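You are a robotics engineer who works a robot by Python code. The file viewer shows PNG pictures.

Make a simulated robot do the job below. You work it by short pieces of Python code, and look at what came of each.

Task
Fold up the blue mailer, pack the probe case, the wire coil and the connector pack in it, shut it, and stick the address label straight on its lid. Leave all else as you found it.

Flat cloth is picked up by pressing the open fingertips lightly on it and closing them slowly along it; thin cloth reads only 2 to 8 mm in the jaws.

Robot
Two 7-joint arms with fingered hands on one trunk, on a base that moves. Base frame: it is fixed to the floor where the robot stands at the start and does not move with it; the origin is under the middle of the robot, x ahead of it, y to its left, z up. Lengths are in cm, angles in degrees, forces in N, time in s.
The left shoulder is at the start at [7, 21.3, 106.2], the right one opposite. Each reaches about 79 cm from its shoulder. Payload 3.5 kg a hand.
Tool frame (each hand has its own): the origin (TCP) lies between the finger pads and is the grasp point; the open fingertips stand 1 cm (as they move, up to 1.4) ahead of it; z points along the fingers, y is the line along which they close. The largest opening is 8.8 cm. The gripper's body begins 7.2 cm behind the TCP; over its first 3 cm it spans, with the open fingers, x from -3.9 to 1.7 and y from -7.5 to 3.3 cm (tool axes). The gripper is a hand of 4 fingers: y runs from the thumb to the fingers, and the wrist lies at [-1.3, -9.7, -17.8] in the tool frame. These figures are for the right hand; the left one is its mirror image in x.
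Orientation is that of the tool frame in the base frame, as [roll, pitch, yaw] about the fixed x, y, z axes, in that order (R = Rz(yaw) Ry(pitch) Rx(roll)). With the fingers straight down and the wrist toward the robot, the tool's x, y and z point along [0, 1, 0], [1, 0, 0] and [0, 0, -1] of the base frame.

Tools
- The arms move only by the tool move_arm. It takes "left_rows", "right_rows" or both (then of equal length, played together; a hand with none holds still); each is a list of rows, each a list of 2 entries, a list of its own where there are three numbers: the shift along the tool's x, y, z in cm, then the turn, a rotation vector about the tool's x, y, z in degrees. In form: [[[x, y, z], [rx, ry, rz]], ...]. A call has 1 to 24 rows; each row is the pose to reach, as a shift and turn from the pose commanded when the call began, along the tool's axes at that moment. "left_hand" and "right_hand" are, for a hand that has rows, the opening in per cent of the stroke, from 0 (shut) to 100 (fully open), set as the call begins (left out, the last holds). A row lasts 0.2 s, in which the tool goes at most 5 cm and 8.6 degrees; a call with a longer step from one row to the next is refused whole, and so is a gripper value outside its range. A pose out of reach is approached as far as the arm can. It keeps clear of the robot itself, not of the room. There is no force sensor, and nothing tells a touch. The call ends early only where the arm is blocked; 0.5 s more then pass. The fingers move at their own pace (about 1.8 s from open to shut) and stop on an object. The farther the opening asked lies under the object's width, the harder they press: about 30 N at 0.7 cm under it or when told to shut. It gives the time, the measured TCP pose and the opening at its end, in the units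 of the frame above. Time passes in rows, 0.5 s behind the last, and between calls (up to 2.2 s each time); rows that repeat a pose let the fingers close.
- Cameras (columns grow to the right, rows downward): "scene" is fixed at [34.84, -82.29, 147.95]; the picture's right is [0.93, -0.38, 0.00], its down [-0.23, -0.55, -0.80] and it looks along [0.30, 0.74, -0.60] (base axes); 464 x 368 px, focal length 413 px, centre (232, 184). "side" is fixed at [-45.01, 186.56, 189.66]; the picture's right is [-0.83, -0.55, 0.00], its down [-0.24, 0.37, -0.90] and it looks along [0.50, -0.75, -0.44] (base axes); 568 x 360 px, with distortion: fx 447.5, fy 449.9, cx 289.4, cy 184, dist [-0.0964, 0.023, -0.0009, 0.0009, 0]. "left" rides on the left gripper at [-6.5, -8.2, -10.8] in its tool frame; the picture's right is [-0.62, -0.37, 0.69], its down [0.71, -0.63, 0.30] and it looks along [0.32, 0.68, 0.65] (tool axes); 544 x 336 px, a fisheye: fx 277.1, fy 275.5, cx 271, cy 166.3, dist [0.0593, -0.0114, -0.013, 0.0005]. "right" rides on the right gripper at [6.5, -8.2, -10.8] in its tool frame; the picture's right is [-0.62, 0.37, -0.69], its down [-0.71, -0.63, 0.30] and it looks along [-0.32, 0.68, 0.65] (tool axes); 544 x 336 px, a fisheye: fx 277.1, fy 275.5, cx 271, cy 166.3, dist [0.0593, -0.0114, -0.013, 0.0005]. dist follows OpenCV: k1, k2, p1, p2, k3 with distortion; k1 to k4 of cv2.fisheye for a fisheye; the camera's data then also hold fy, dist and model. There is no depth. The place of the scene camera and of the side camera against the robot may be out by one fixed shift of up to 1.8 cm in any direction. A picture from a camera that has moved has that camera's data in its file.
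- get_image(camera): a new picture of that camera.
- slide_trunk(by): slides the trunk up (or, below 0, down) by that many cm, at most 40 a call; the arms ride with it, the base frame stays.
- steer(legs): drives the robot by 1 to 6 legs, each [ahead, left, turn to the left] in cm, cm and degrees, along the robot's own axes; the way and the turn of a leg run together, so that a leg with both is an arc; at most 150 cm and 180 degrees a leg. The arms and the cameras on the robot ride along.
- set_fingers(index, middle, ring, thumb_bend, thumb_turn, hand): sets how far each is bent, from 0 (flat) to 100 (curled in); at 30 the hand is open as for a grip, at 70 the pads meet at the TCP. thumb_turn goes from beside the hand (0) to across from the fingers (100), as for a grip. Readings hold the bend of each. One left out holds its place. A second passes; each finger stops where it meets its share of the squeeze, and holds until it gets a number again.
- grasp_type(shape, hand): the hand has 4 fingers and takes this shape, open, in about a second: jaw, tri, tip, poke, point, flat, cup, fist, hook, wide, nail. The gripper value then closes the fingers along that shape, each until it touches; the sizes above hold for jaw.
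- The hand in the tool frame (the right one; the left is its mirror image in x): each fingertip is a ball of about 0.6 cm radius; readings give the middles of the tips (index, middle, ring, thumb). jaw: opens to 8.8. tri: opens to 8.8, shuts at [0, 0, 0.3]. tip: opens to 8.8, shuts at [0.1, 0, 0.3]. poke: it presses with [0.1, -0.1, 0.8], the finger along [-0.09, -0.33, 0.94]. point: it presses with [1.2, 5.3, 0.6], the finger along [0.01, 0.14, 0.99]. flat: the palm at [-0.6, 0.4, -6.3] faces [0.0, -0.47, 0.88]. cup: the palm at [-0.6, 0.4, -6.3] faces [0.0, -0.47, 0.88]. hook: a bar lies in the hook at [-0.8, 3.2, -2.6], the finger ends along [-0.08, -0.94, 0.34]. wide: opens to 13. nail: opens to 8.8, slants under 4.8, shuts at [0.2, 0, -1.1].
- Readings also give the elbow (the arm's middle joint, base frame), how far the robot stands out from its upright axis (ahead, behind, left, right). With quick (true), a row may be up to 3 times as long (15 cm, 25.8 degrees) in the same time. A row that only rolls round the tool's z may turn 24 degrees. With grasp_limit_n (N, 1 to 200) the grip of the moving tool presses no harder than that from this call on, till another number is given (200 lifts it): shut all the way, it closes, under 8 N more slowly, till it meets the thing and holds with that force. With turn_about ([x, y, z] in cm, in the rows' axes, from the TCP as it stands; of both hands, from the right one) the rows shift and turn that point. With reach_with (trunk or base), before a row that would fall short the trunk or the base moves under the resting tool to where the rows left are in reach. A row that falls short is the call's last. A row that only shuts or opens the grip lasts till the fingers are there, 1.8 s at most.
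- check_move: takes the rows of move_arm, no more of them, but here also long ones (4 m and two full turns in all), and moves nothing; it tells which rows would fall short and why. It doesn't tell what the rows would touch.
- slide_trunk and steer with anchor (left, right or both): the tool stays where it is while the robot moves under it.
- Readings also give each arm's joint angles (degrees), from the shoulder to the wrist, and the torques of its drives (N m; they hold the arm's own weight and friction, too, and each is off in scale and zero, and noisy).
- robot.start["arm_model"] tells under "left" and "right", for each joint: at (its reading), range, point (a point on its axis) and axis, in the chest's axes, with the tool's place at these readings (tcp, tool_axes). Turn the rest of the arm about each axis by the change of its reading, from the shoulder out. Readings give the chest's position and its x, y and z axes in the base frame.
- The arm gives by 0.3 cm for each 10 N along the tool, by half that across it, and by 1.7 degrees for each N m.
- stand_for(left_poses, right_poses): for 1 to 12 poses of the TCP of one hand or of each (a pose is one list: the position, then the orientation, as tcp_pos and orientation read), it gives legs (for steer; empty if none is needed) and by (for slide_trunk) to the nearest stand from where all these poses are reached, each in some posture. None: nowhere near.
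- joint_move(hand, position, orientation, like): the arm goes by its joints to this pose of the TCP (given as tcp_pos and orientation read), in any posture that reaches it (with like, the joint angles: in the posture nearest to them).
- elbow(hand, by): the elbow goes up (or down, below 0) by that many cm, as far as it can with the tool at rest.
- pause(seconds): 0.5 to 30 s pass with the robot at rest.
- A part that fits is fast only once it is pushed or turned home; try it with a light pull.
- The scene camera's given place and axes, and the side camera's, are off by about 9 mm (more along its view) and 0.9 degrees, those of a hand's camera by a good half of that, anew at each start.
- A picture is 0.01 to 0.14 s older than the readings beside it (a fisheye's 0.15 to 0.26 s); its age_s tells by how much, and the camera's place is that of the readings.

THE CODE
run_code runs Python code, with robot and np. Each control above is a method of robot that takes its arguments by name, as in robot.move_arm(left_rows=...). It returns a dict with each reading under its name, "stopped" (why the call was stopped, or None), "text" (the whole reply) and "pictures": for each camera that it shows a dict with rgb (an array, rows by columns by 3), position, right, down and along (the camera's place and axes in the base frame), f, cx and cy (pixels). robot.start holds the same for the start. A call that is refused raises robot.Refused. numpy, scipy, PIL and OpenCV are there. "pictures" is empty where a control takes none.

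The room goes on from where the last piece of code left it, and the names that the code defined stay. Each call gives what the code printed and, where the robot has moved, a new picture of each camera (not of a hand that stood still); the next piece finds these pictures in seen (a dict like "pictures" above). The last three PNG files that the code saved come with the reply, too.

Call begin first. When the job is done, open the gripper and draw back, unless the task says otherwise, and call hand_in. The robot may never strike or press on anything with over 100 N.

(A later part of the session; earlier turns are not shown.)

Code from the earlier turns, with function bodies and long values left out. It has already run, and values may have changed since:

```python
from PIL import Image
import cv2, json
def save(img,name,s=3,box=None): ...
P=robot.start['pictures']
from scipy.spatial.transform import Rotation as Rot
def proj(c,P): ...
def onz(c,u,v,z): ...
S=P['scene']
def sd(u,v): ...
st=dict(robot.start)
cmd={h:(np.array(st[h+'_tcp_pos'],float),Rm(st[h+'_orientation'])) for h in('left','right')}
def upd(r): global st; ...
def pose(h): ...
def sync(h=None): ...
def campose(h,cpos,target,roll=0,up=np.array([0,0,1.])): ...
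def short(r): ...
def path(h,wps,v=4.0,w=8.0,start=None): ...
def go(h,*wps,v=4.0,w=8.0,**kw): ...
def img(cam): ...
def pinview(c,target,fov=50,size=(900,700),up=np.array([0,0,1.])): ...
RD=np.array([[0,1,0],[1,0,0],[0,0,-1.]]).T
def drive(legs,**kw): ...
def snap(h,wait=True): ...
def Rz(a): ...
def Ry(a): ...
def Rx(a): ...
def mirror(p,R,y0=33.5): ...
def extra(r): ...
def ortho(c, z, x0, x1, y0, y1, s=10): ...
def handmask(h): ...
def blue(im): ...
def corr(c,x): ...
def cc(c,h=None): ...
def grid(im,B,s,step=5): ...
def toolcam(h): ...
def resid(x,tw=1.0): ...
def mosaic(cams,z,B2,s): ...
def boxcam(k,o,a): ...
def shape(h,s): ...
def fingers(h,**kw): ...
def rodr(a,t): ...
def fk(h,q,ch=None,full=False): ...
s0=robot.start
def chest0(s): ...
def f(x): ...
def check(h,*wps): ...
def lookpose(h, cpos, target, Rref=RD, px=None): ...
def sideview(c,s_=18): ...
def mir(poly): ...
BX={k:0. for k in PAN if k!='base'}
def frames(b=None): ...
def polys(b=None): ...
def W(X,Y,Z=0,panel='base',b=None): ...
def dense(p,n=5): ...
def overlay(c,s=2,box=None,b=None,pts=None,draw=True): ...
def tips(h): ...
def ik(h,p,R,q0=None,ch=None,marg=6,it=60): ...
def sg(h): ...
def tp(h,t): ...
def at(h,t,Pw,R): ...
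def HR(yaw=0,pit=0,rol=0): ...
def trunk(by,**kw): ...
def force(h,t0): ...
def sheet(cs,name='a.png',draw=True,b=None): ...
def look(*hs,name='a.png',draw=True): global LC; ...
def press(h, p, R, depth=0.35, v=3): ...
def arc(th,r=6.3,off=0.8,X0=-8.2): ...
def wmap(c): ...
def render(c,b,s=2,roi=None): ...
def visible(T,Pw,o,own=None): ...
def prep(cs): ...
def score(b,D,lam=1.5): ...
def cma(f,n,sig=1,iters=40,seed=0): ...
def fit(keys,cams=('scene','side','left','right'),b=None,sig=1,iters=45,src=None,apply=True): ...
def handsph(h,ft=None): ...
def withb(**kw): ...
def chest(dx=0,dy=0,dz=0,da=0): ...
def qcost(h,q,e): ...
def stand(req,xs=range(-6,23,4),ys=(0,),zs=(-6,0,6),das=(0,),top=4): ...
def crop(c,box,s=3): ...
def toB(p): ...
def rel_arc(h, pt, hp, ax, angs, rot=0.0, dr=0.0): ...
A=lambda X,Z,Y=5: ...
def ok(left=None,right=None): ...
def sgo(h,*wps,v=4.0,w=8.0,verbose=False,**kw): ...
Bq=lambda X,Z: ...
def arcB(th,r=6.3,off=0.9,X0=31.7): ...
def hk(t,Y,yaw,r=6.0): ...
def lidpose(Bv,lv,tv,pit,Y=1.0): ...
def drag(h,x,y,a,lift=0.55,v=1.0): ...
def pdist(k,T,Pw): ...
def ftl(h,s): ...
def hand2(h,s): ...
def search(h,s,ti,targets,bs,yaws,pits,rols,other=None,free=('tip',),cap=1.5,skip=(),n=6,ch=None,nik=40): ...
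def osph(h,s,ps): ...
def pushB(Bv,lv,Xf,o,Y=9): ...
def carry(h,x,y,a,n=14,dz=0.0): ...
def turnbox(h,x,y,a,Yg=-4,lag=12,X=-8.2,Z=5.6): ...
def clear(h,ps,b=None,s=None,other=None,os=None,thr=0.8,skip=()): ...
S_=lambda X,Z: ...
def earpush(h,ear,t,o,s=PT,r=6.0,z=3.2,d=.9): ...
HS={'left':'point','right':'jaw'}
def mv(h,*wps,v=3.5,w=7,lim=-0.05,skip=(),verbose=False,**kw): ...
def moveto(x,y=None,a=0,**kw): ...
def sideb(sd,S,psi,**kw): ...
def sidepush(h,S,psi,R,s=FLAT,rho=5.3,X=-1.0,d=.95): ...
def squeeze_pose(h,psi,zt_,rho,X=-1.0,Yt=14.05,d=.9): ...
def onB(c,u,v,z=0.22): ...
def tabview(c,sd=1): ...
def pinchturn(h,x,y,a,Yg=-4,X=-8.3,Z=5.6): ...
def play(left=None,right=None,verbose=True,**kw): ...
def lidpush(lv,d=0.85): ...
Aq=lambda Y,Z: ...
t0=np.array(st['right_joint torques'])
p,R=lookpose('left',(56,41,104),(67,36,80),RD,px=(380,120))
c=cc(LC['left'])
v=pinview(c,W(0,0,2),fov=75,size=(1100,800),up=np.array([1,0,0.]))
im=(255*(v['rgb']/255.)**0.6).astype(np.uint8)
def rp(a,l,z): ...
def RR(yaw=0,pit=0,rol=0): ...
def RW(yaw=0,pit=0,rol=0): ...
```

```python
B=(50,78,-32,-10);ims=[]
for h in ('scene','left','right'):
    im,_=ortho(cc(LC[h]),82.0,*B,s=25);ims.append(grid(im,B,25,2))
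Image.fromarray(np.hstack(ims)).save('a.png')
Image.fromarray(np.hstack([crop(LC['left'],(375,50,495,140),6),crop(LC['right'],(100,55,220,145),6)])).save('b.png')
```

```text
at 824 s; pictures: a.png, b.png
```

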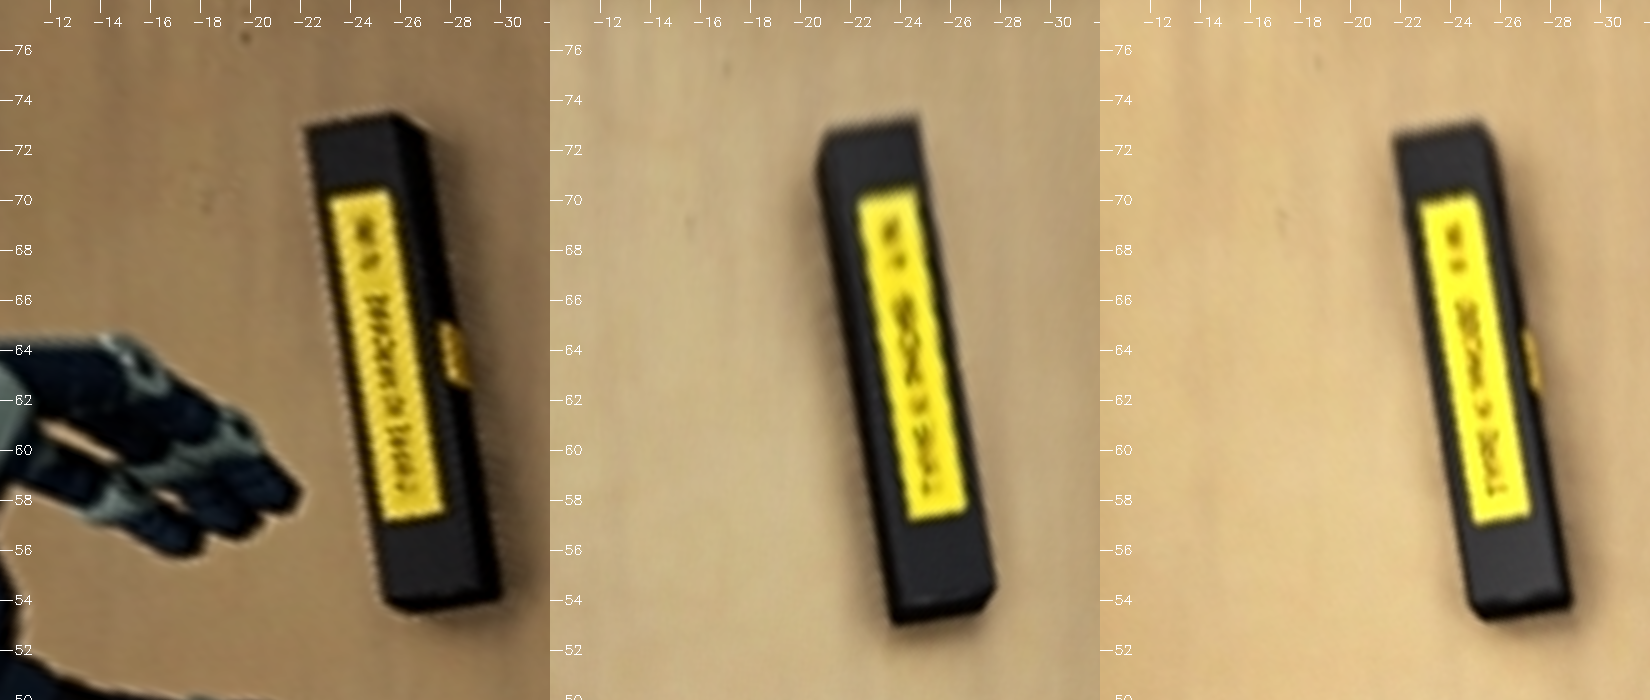

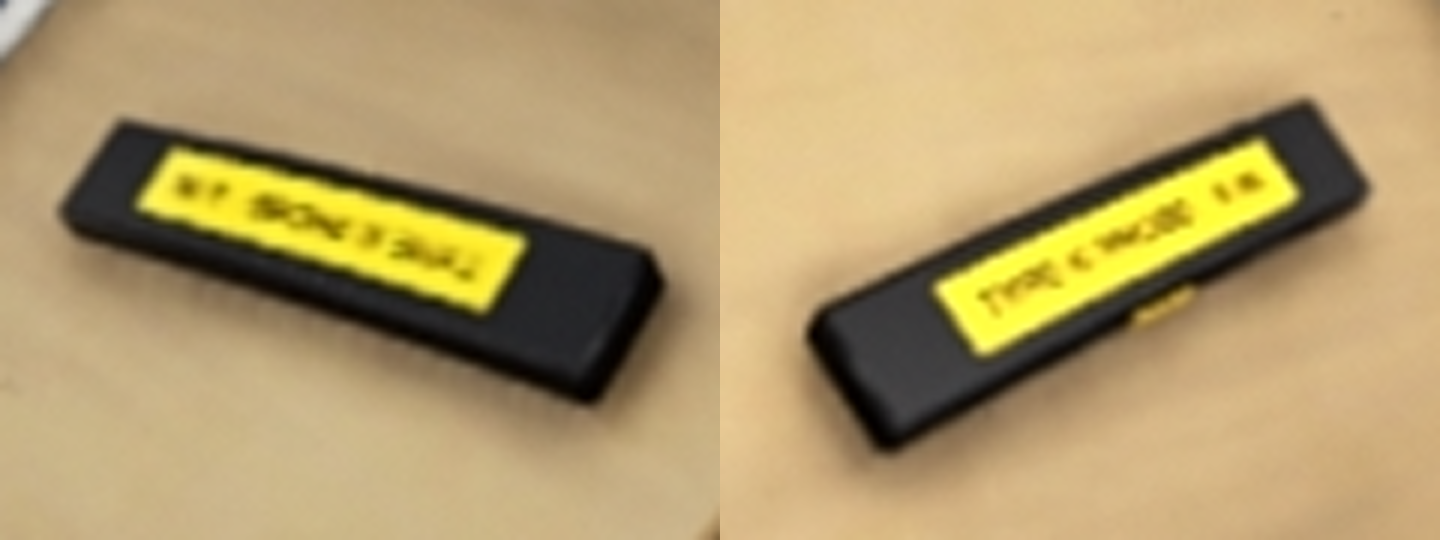

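```python
pc=np.array([63.9,-24.75,81.3]);Rc=RW(9.4-90)
stand({'left':[(pc,Rc),(pc+[0,0,12],Rc)]},xs=range(6,23,4),ys=(-10,0,10),zs=(-6,0,6))
moveto(14,-30,0)
sgo('left',(np.array([60,-16,100.]),RW(-45)),(pc+[0,0,9],Rc),left_hand=75)
look()
print(st['left_joint angles'])
B=(50,78,-36,-14);ims=[]
for h in ('scene','left','right'):
    im,_=ortho(cc(LC[h]),81.6,*B,s=25);ims.append(grid(im,B,25,2))
Image.fromarray(np.hstack(ims)).save('a.png')
```

```text
(np.float64(0.0), 6, -10, -6, 0, [85, 81])
(np.float64(0.0), 6, -10, 0, 0, [83, 84])
(np.float64(0.0), 6, -10, 6, 0, [79, 85])
(np.float64(0.0), 6, 0, -6, 0, [81, 77])
t=825.9 stop=None
 left: [ 54.52  -9.57 106.42] [168.   -0.7  89.9] w=4.29 err=[0. 0. 0.] rot=[0. 0. 0.]
 right: [ 59.8  -47.26 107.78] [179.8   0.6 109.8] w=3.85 err=[0. 0. 0.] rot=[0. 0. 0.] [13.73, -30.16, -0.0]
[124.0, 34.9, 59.4, 106.0, 31.8, -24.9, -86.4]
at 830 s; pictures: scene, right, left, side, a.png
```

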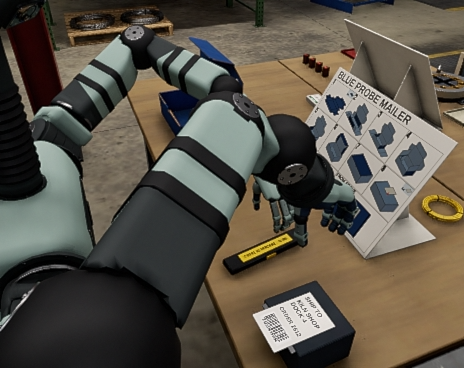

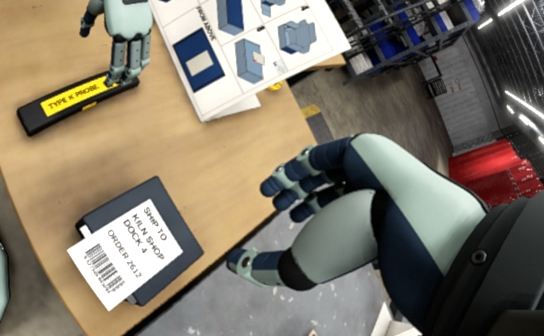

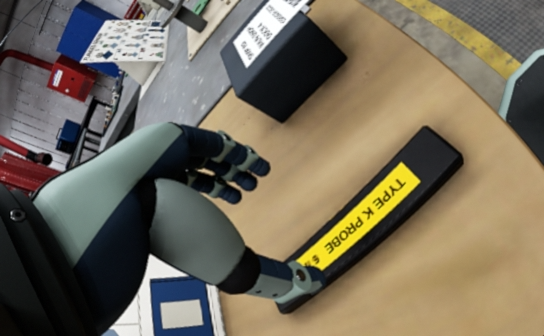

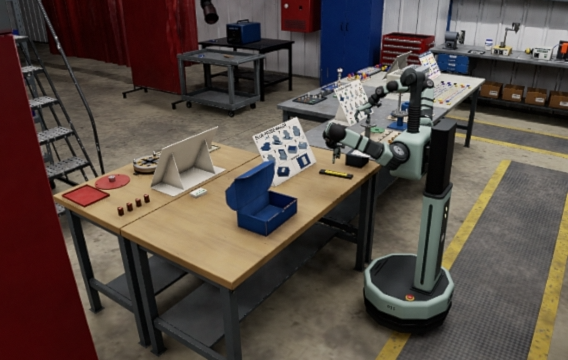

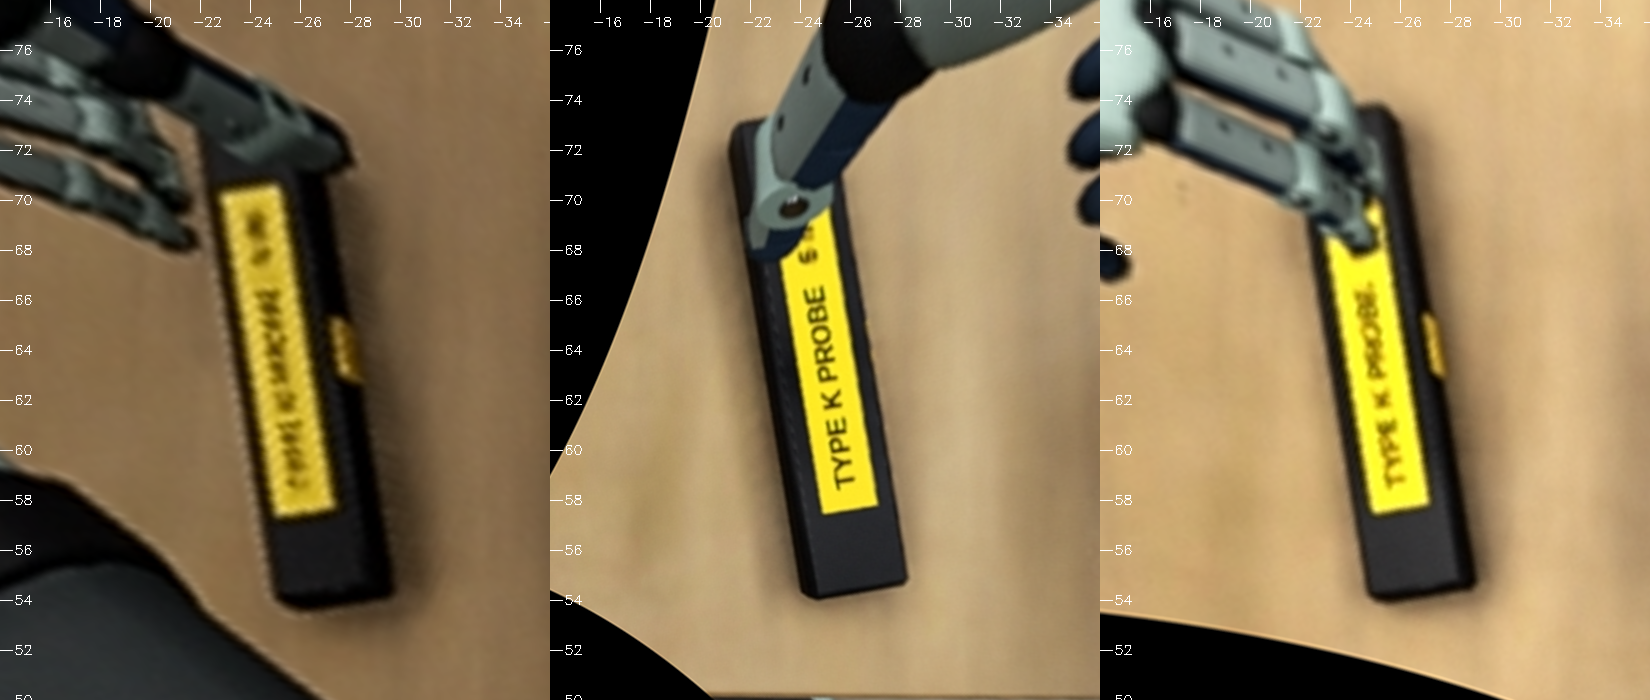

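```python
pc=np.array([63.75,-24.95,81.33])
sync('left');go('left',(pc+[0,0,2.5],Rc),v=2.5,verbose=False);sync('left');go('left',(pc,Rc),v=1)
print(tips('left'))
play(left=[cmd['left']]*7,left_hand=0,grasp_limit_n=20)
print(st['left_fingertips'])
go('left',(pc+[0,0,2],Rc),v=0.8,verbose=False);go('left',(pc+[0,0,10],Rc),v=2.5)
print(st['left_fingertips'])
```

```text
t=832.0 stop=None
 left: [ 63.74 -24.74  81.41] [-180.    -0.3    9.5] w=6.41 err=[-0.01  0.21  0.08] rot=[ 0.05 -0.3   0.1 ]
 right: [ 59.95 -47.39 107.42] [179.7   0.8 109.8] w=3.85 err=[ 0.15 -0.13 -0.36] rot=[-0.15 -0.16  0.  ]
[[ 63.9  -28.65  81.13]
 [ 65.29 -28.5   81.11]
 [ 66.69 -28.24  81.3 ]
 [ 63.09 -20.79  81.23]]
t=834.4 stop=None
 left: [ 63.81 -24.7   81.42] [-179.6    0.2    9.2] w=3.32 err=[0.06 0.25 0.09] rot=[ 0.36  0.26 -0.2 ]
 right: [ 59.95 -47.39 107.42] [179.7   0.8 109.8] w=3.85 err=[ 0.15 -0.13 -0.36] rot=[-0.15 -0.16  0.  ]
[[-0.44, 2.33, 0.26], [0.87, 2.31, 0.32], [2.27, 2.31, -0.01], [-0.08, -2.62, 0.26]]
t=836.6 stop=None
 left: [ 63.8  -24.76  91.53] [-179.9   -0.1    9.4] w=3.28 err=[0.05 0.19 0.2 ] rot=[ 0.11 -0.08  0.  ]
 right: [ 59.95 -47.39 107.41] [179.7   0.8 109.8] w=3.85 err=[ 0.15 -0.13 -0.37] rot=[-0.15 -0.16  0.  ]
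[[-0.44, 2.33, 0.26], [0.94, 2.4, 0.29], [2.27, 2.31, -0.01], [-0.08, -2.46, 0.21]]
at 837 s; pictures: scene, left, side
```

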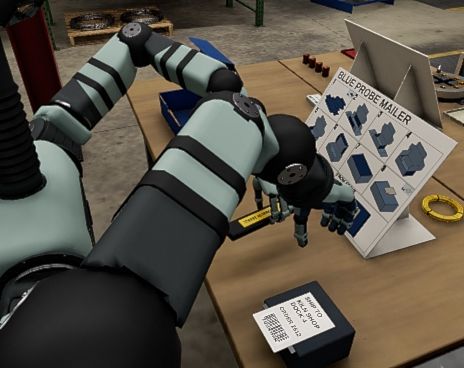

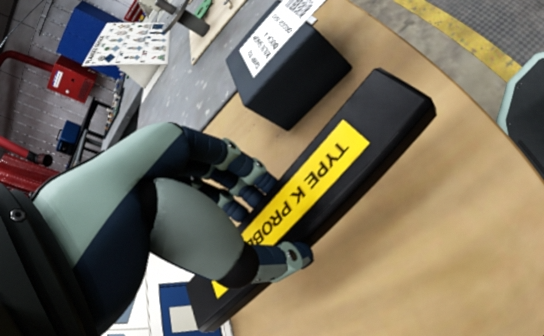

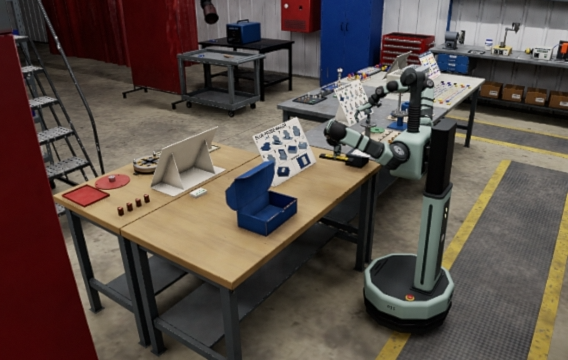

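```python
p,R=lookpose('right',(74,-50,114),(108,-30,82),RW(10,-20),px=(157,95));print(p,Rot.from_matrix(R@RD.T).as_euler('ZYX',degrees=True))
print(check('right',(p,R)))
sgo('right',(p,R))
look()
c=cc(LC['right']);C1=c
v=pinview(c,(102,-32,88),fov=70,size=(1100,900))
Image.fromarray(v['rgb']).save('a.png')
```

```text
[ 85.5  -52.47 104.45] [ 16.71 -11.23   4.05]
every row is in reach
at 840 s; pictures: scene, right, side, a.png
```

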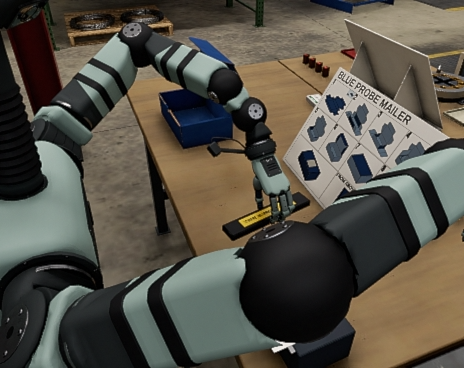

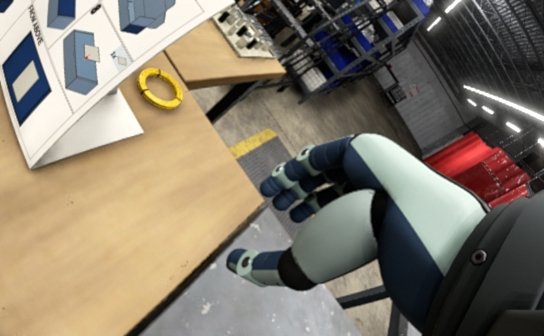

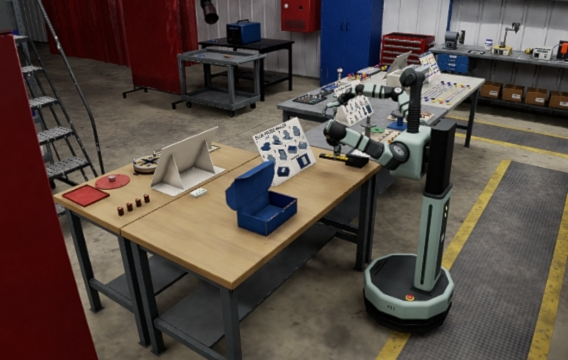

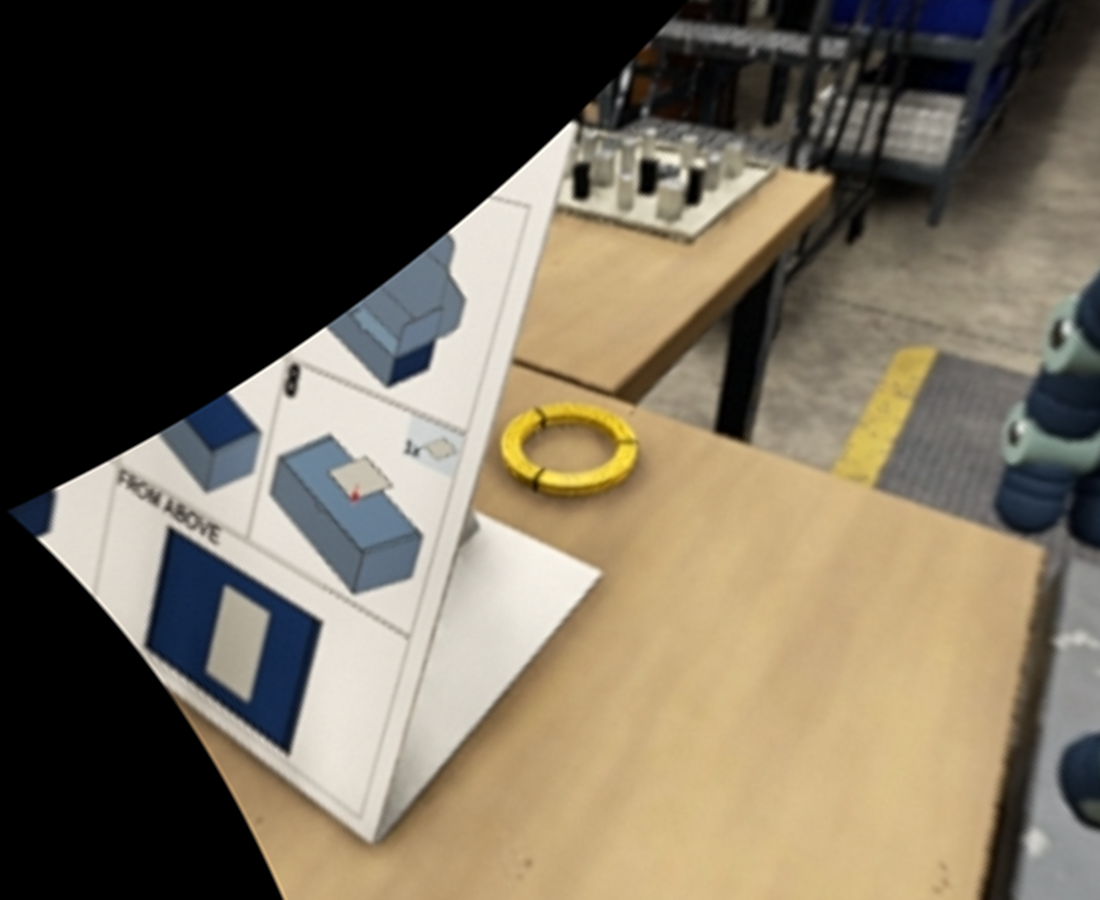

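```python
B=(98,124,-42,-16);ims=[]
for c in (cc(S['scene']) if 'h' in S['scene'] else cc(dict(S['scene'],h='scene',tcp=None)),C1):
    im,_=ortho(c,81.0,*B,s=25);ims.append(grid(im,B,25,2))
Image.fromarray(np.hstack(ims)).save('a.png')
for nm,u,vv,z in [('t2 near right',617,388,80),('t2 far right',832,176,80),('t1 back right',1045,548,80),('card corner',378,840,80),('foot',601,572,80),('mat corner',900,347,0),('shelf foot',935,220,0),('ladder foot',852,240,0)]: print(nm,onz(v,u,vv,z))
sd=cc(LC['side']);sc=cc(LC['scene'])
for nm,u,vv,z in [('t2 far left',54,195,80),('ladder',97,175,0),('ladder2',20,170,0),('cart',178,110,0),('cart2',235,112,0),('grey back',280,103,80),('grey back2',305,130,80)]: print(nm,onz(sd,u,vv,z))
s0=cc(dict(S['scene'],h='scene',tcp=None))
for nm,u,vv,z in [('col l',46,168,0),('col r',83,163,0),('pallet',70,45,0),('rack',258,25,0)]: print(nm,onz(s0,u,vv,z))
print(robot.start['arm_model']['left'])
```

```text
Traceback (most recent call last):
  File "code126", line 2, in <module>
    for c in (cc(S['scene']) if 'h' in S['scene'] else cc(dict(S['scene'],h='scene',tcp=None)),C1):
                                       ~^^^^^^^^^
KeyError: 'scene'
at 840 s; pictures: none, as the robot has not moved
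```

```python
print(type(P),list(P.keys()) if hasattr(P,'keys') else None, list(S.keys()) if hasattr(S,'keys') else None)
s0=cc(dict(robot.start['pictures']['scene'],h='scene',tcp=None))
B=(98,124,-42,-16);ims=[]
for c in (s0,C1):
    im,_=ortho(c,81.0,*B,s=25);ims.append(grid(im,B,25,2))
Image.fromarray(np.hstack(ims)).save('a.png')
for nm,u,vv,z in [('t2 near right',617,388,80),('t2 far right',832,176,80),('t1 back right',1045,548,80),('card corner',378,840,80),('foot',601,572,80),('mat corner',900,347,0),('shelf foot',935,220,0),('ladder foot',852,240,0)]: print(nm,onz(v,u,vv,z))
sd=cc(LC['side'])
for nm,u,vv,z in [('t2 far left',54,195,80),('ladder',97,175,0),('ladder2',20,170,0),('cart',178,110,0),('cart2',235,112,0),('grey back',280,103,80),('grey back2',305,130,80)]: print(nm,onz(sd,u,vv,z))
for nm,u,vv,z in [('col l',46,168,0),('col r',83,163,0),('pallet',70,45,0),('rack',258,25,0)]: print(nm,onz(s0,u,vv,z))
print(robot.start['arm_model']['left'])
save(LC['side']['rgb'],'b.png',3)
```

```text
<class 'dict'> ['scene', 'right', 'left', 'side'] ['position', 'right', 'down', 'along', 'f', 'cx', 'cy', 'age_s', 'rgb']
t2 near right [120.32 -26.81  80.  ]
t2 far right [178.78 -26.93  80.  ]
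t1 back right [118.43 -57.32  80.  ]
card corner [ 83.52 -34.76  80.  ]
foot [102.38 -35.31  80.  ]
mat corner [291.82 -31.41   0.  ]
shelf foot [397.18 -20.9   -0.  ]
ladder foot [361.32   0.79   0.  ]
t2 far left [178.58  82.8   80.  ]
ladder [347.05 -44.67   0.  ]
ladder2 [429.51  -4.42  -0.  ]
cart [ 447.8  -253.94    0.  ]
cart2 [ 370.   -292.75    0.  ]
grey back [ 178.9  -133.66   80.  ]
grey back2 [121.41 -83.72  80.  ]
col l [  2.29 162.86   0.  ]
col r [ 24.72 160.07   0.  ]
pallet [ 33.54 413.25   0.  ]
rack [258.95 405.05   0.  ]
{'at': [150.48, 43.15, 24.01, 94.49, 37.71, -11.92, -42.62], 'range': [[-66.0, 170.0], [-23.0, 147.0], [-147.0, 147.0], [2.0, 144.0], [-84.0, 84.0], [-115.0, 115.0], [-172.0, 172.0]], 'point': [[3.59, 14.6, -0.33], [3.59, 21.35, -0.33], [6.58, 27.41, 5.38], [16.3, 40.69, 18.21], [37.62, 34.84, 14.99], [43.13, 35.79, 10.4], [46.77, 35.75, 6.28]], 'axis': [[0.0, -1.0, 0.0006], [-0.8857, 0.0003, 0.4643], [-0.3388, -0.6843, -0.6457], [0.0703, 0.666, -0.7427], [0.4112, 0.659, 0.6299], [0.5003, -0.7407, 0.4484], [-0.6607, 0.0081, 0.7506]], 'slides': [False, False, False, False, False, False, False], 'tcp': [54.13, 34.39, -6.59], 'tool_axes': [[0.0107, 0.9999, -0.0014], [0.9971, -0.0106, 0.0759], [0.0759, -0.0022, -0.9971]]}
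at 840 s; pictures: a.png, b.png
```

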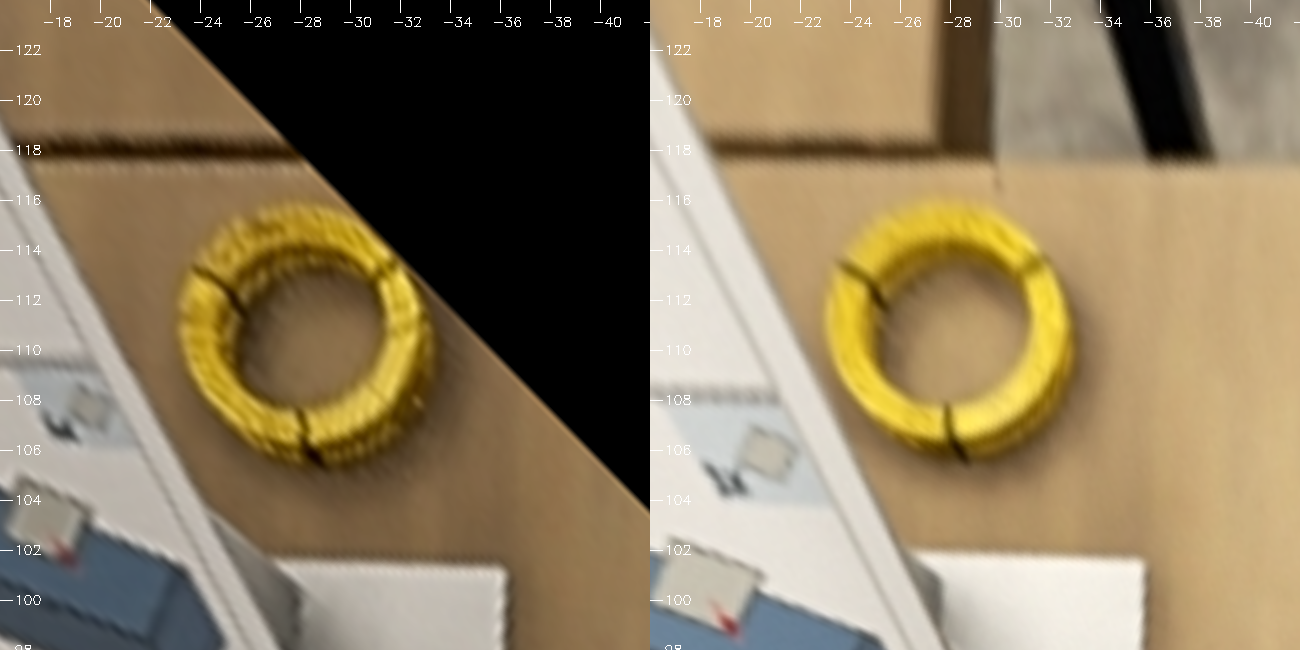

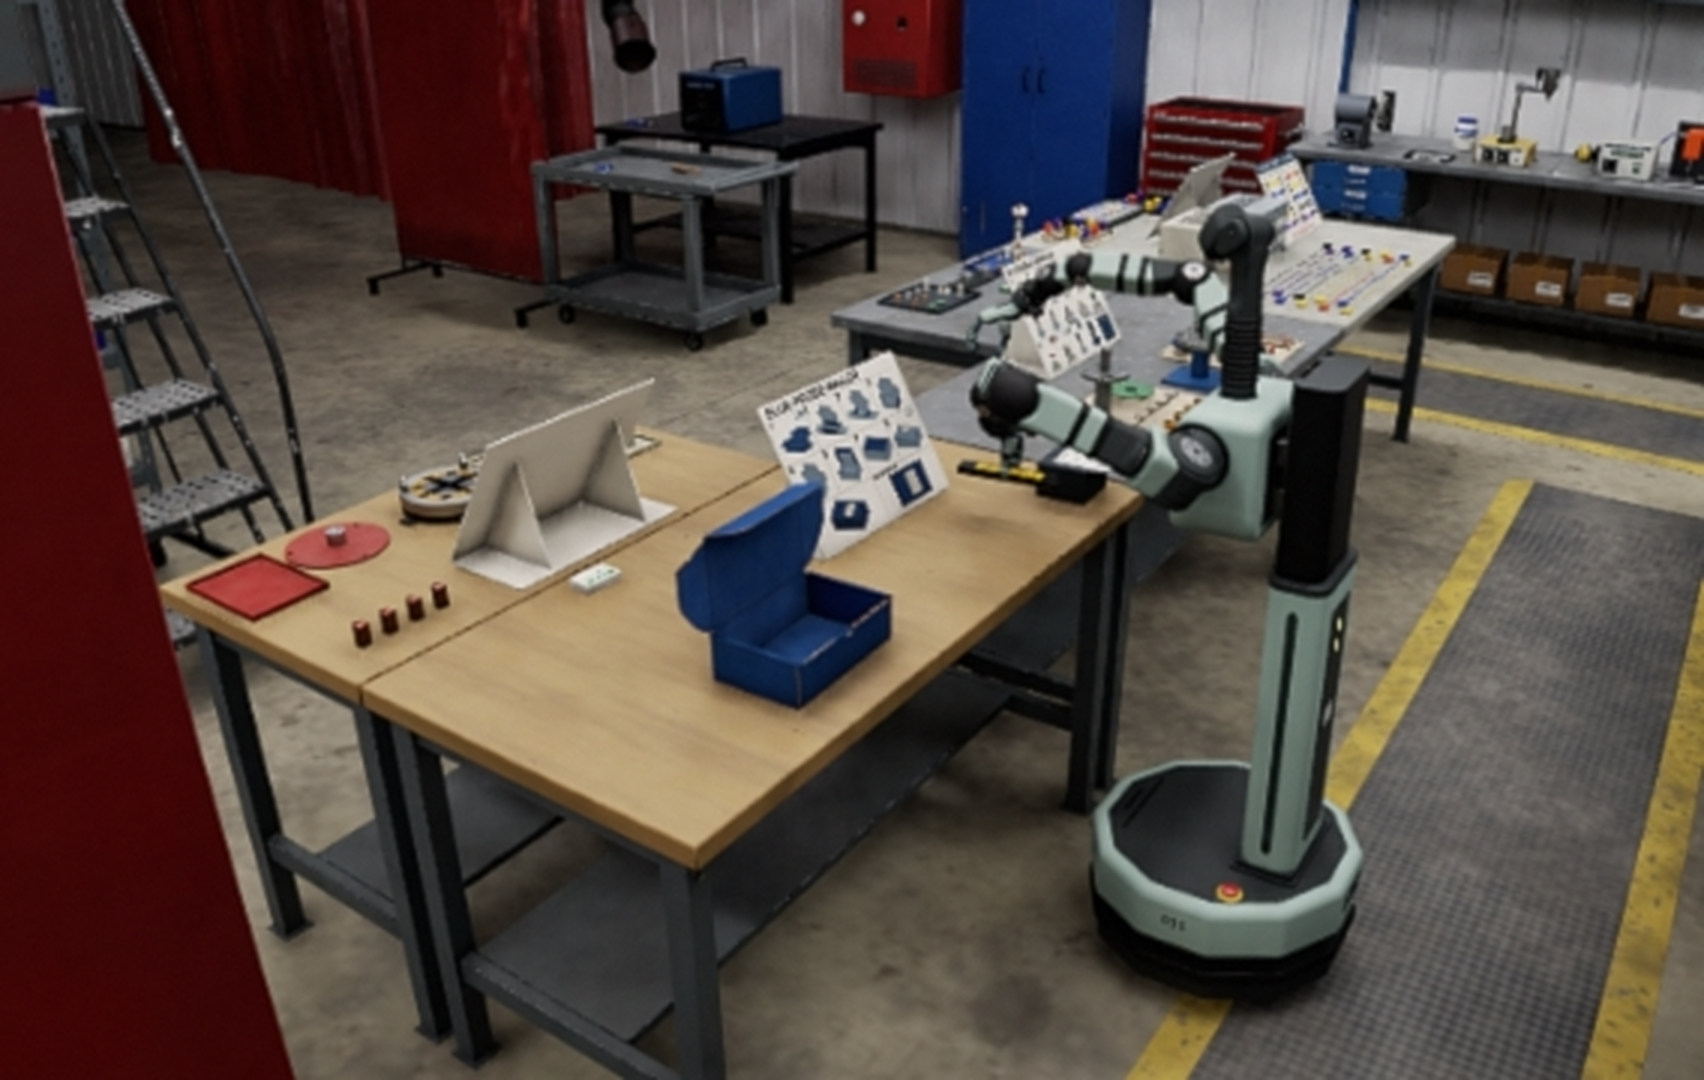

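```python
sgo('right',(np.array([62,-50,100.]),RW(0,-15)))
sgo('left',(np.array([60,-16,95.]),RW(-40)),(np.array([56,-10,95.]),RW(0)))
moveto(7,16,0)
look()
fit('x y a B lid tuck dL dR',cams=('scene','side','right'))
sheet([LC[h] for h in ('right','left')])
print(st['left_joint angles'],st['right_joint angles'],st['left_fingertips'])
```

```text
t=848.3 stop=None
 left: [49.56 37.63 95.09] [-179.8   -0.2   90.2] w=3.24 err=[0. 0. 0.] rot=[0. 0. 0.]
 right: [55.65 -2.64 99.68] [164.9   0.2  90.2] w=3.85 err=[0. 0. 0.] rot=[0. 0. 0.] [7.17, 17.47, 0.2]
{'x': 67.3, 'y': 37.5, 'a': 1.1, 'B': 88.5, 'lid': -1.3, 'tuck': 73.6, 'dL': -2.9, 'dR': 3.4} 5028
[152.9, 50.1, 58.5, 145.7, 70.5, 1.5, 0.9] [162.7, 45.2, 45.1, 141.2, 59.5, 15.1, -3.5] [[-0.47, 2.26, 0.26], [0.95, 2.39, 0.31], [2.31, 2.37, 0.11], [-0.05, -2.56, 0.18]]
at 849 s; pictures: scene, right, left, side, a.png
```

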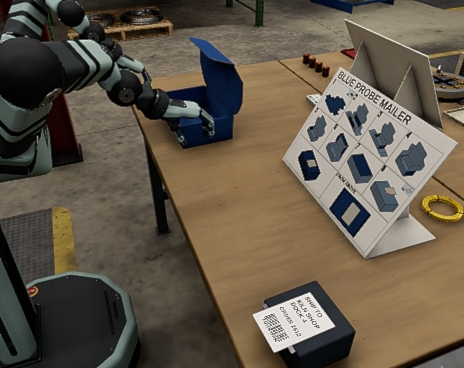

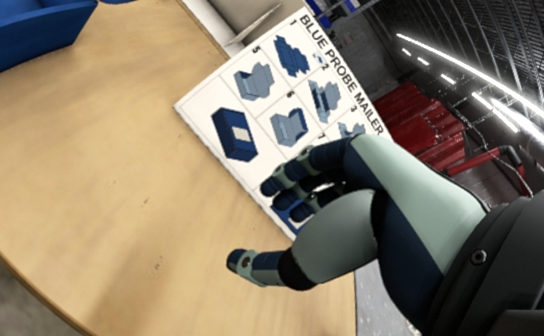

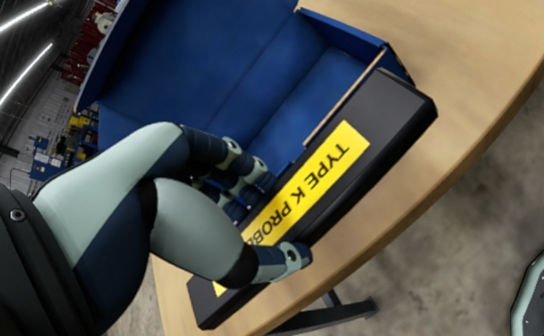

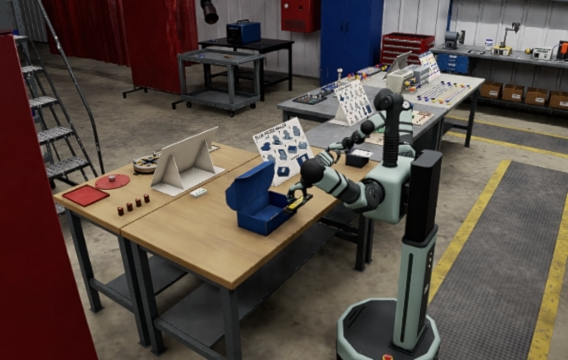

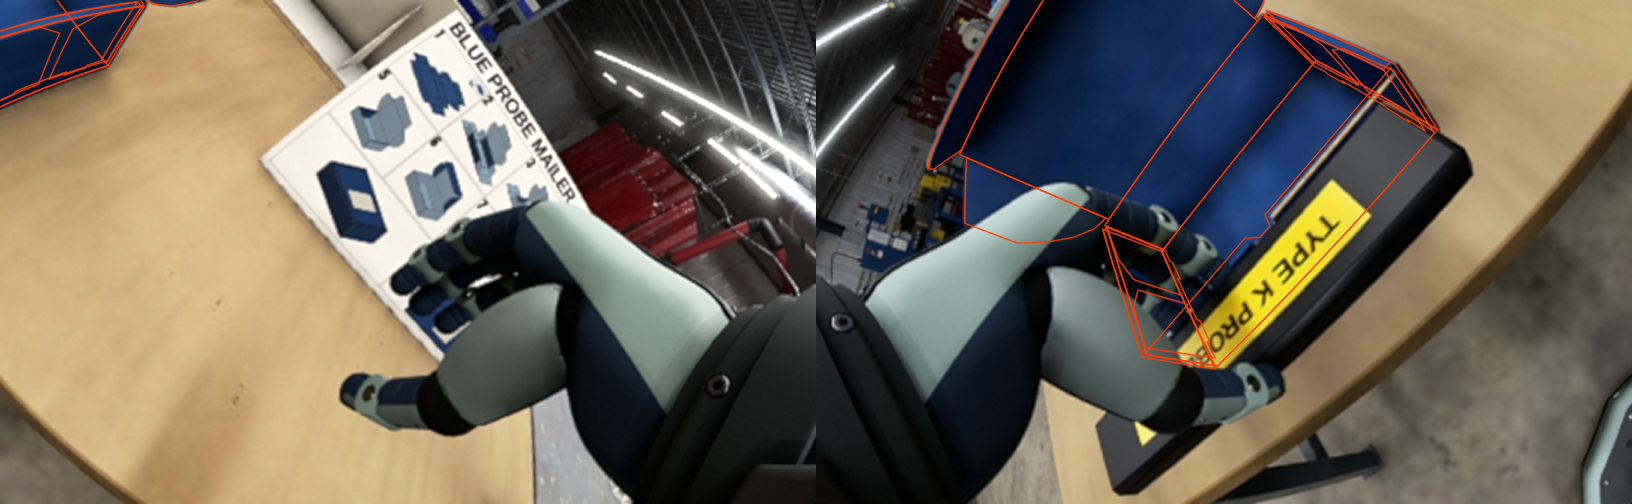

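```python
c=cc(LC['left']);p,R=pose('left')
for u,vv in [(378,68),(434,103),(189,277),(343,121),(368,144)]: print(R.T@(onz(c,u,vv,p[2]+0.3)-p))
wps=[(W(-3,0,10.8),HR(0)),(W(1,0,6),HR(0)),(W(4.0,0,2.5),HR(0)),(W(4.0,0,1.6),HR(0))]
print(clear('left',path('left',wps,1.5,4),None,None,thr=1.5))
print(check('left',*wps))
```

```text
[-9.33  1.43 -0.34]
[-9.42 -2.24 -0.33]
[ 8.76  1.46 -0.27]
[-6.15  0.84 -0.32]
[-6.2  -1.17 -0.32]
B/f1:-0.4@20 B/f2:-0.2@20 B/f0:-0.1@20 lid/f1:0.0@19 lid/f2:0.3@19 lid/f0:0.3@19 base/tip1:0.6@20 lid/palm:0.7@20 base/tip0:0.7@20 base/tip3:0.7@20 table/tip1:0.7@20 base/tip2:0.8@20
every row is in reach
at 849 s; pictures: scene, side
```

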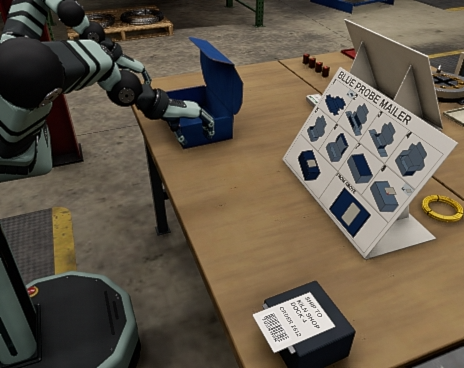

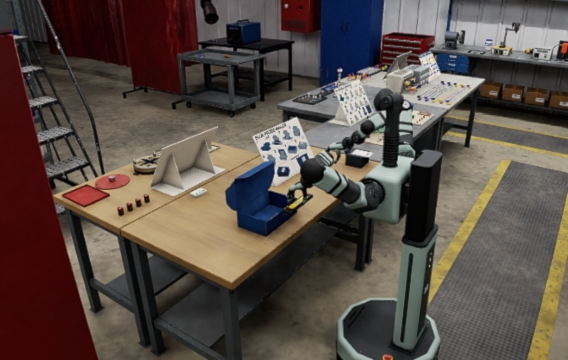

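```python
mv('left',(W(-3,0,11),HR(0)),(W(0,0,8),HR(0)),lim=0.5)
sync('left')
mv('left',(W(2.6,0,3),HR(0)),v=1.5,lim=0.4);sync('left')
t0=np.array(st['left_joint torques'])
go('left',(W(2.6,0,1.5),HR(0)),v=0.5);print(force('left',t0))
play(left=[cmd['left']]*5,left_hand=52,verbose=False)
go('left',(W(2.4,0,5),HR(0)),v=1.5)
```

```text
Traceback (most recent call last):
  File "code130", line 3, in <module>
    mv('left',(W(2.6,0,3),HR(0)),v=1.5,lim=0.4);sync('left')
    ~~^^^^^^^^^^^^^^^^^^^^^^^^^^^^^^^^^^^^^^^^^
  File "code84", line 8, in mv
    if c!='clear': raise RuntimeError('CLEARANCE '+c)
                   ^^^^^^^^^^^^^^^^^^^^^^^^^^^^^^^^^^
RuntimeError: CLEARANCE B/f1:-0.2@3 B/tip1:-0.0@3 B/f2:-0.0@3 B/tip2:-0.0@3 B/f0:0.1@3 B/tip0:0.1@3
at 851 s; pictures: scene, left, side
```

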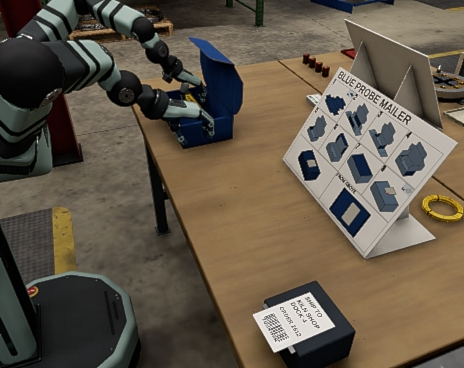

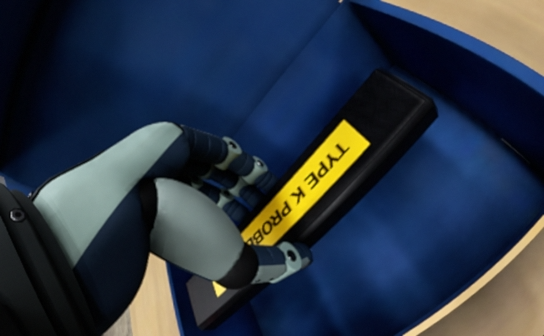

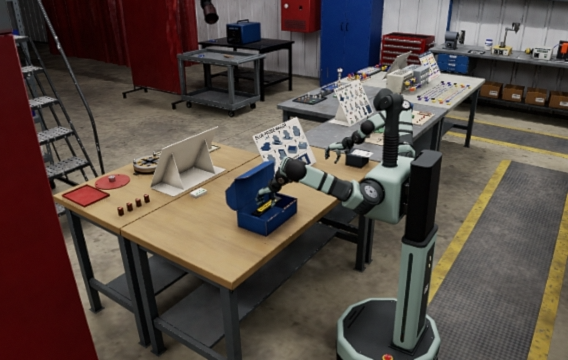

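```python
HS['left']=None;HS['right']=None
mv('left',(W(2.6,0,3),HR(0)),v=1.5,lim=0.4);sync('left')
t0=np.array(st['left_joint torques'])
go('left',(W(2.6,0,1.5),HR(0)),v=0.5);print(force('left',t0))
play(left=[cmd['left']]*5,left_hand=52,verbose=False)
go('left',(W(2.4,0,5),HR(0)),v=1.5)
```

```text
t=853.4 stop=None
 left: [70.04 37.33 81.78] [179.5   0.2  91.5] w=3.26 err=[ 0.11 -0.24  0.2 ] rot=[-0.19 -0.5   0.43]
 right: [55.61 -2.87 99.52] [164.7   0.2  90.3] w=3.85 err=[-0.04 -0.23 -0.16] rot=[ 0.  -0.2  0.1]
[-1.31  2.26  7.62]
t=856.4 stop=None
 left: [69.7  37.28 85.04] [179.7   0.2  91.4] w=4.6 err=[-0.03 -0.28 -0.04] rot=[-0.19 -0.3   0.33]
 right: [55.64 -2.88 99.5 ] [164.7   0.2  90.3] w=3.85 err=[-0.01 -0.24 -0.18] rot=[ 0.  -0.2  0.1]
at 856 s; pictures: scene, left, side
```

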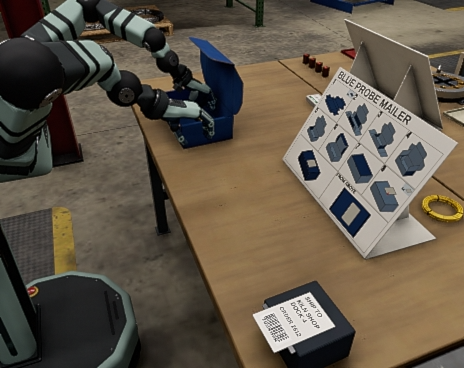

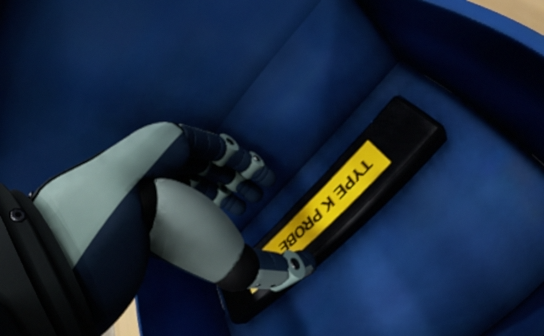

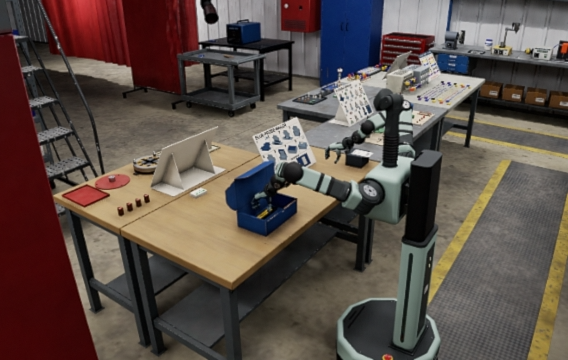

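```python
mv('left',(W(-2.2,-1,5),HR(0,-4)),v=1.5,left_hand=8)
play(left=[cmd['left']]*3,verbose=False)
mv('left',(W(-2.2,-1,1.65),HR(0,-4)),v=1,lim=0.15)
mv('left',(W(1.7,-1,1.65),HR(0,-4)),v=0.5,lim=0.15)
mv('left',(W(0,-1,2.5),HR(0,-4)),(W(-2,2,10.5),HR(0,-4)),(W(-6,6,13),HR(0,5)),v=2.5,lim=0.15)
look()
fit('x y a B lid tuck',cams=('scene','side','left'))
def boxview(c,z=0,s=30,g=0.6):
    X=10-(np.arange(20*s)+.5)/s;Y=15-(np.arange(30*s)+.5)/s;YY,XX=np.meshgrid(Y,X)
    R,t=frames(None)['base'];Pw=np.stack([XX.ravel(),YY.ravel(),np.full(XX.size,z)],1)@R.T+t
    m=proj(c,Pw).reshape(*XX.shape,2).astype(np.float32)
    im=cv2.remap(c['rgb'],m[...,0],m[...,1],cv2.INTER_CUBIC);im=(255*(im/255.)**g).astype(np.uint8)
    cv2.rectangle(im,(int((15-12.3)*s),int((10-8)*s)),(int((15+12.3)*s),int((10+8)*s)),(255,80,0),1)
    return grid(im,(-10,10,-15,15),s,2)
Image.fromarray(boxview(cc(LC['left']),1.9)).save('a.png')
```

```text
{'x': 67.6, 'y': 37.5, 'a': 1.3, 'B': 87.5, 'lid': -0.2, 'tuck': 72.1} 11208
at 864 s; pictures: scene, left, side, a.png
```

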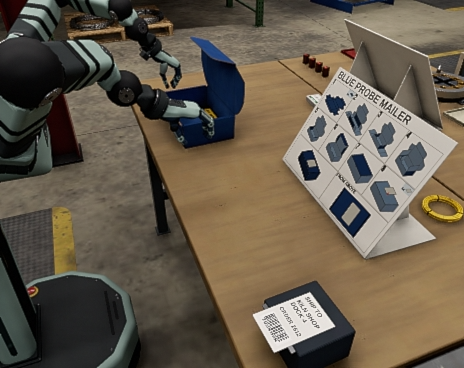

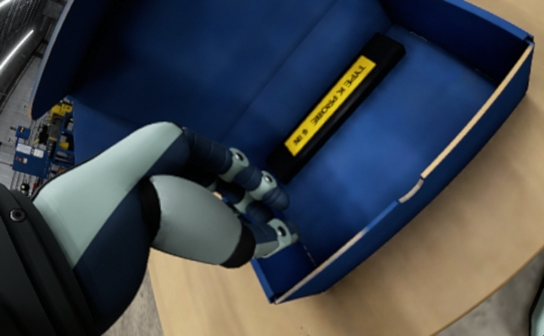

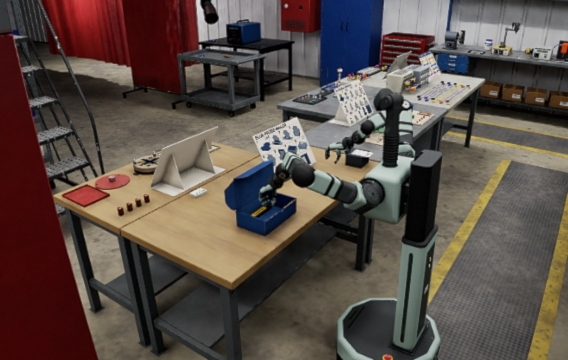

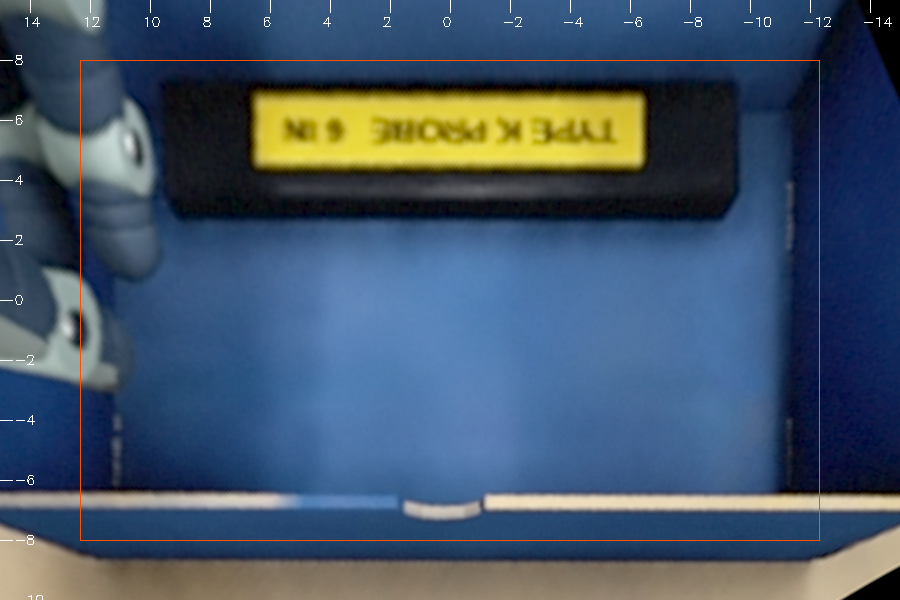

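```python
mv('left',(np.array([56,40,97.]),RW(0,-10)),lim=0.5,left_hand=60)
drive([[-5,0,0]])
trunk(17)
moveto(8,85,0)
look()
print(st['stands out'],st['left_elbow'],st['right_elbow'])
ims=[pinview(cc(LC['left']),(150,110,30),fov=100,size=(900,700))['rgb'],pinview(cc(LC['right']),(150,130,30),fov=100,size=(900,700))['rgb']]
Image.fromarray(np.hstack(ims)).save('a.png')
```

```text
t=867.6 stop=None
 left: [50.96 39.76 96.79] [169.6   0.   90.2] w=5.27 err=[0. 0. 0.] rot=[0. 0. 0.]
 right: [50.87 -2.94 99.5 ] [164.8   0.3  90.3] w=3.85 err=[0. 0. 0.] rot=[0. 0. 0.] [2.63, 16.83, 0.2]
t=870.2 stop=None
 left: [ 50.98  39.78 113.82] [169.5   0.   90.4] w=5.27 err=[0. 0. 0.] rot=[0. 0. 0.]
 right: [ 50.76  -2.83 116.36] [164.3   0.4  90.3] w=3.85 err=[0. 0. 0.] rot=[0. 0. 0.] [6.9, 17.34, 123.26]
t=874.3 stop=None
 left: [ 56.12 107.06 114.01] [169.7  -0.2  90.1] w=5.27 err=[0. 0. 0.] rot=[0. 0. 0.]
 right: [ 55.91  64.42 116.49] [164.4   0.3  90.5] w=3.85 err=[0. 0. 0.] rot=[0. 0. 0.] [7.55, 84.96, 0.5]
[53.9, 26.4, 50.9, 48.4] [24.65, 128.5, 139.4] [22.89, 44.09, 143.51]
at 875 s; pictures: scene, right, left, side, a.png
```

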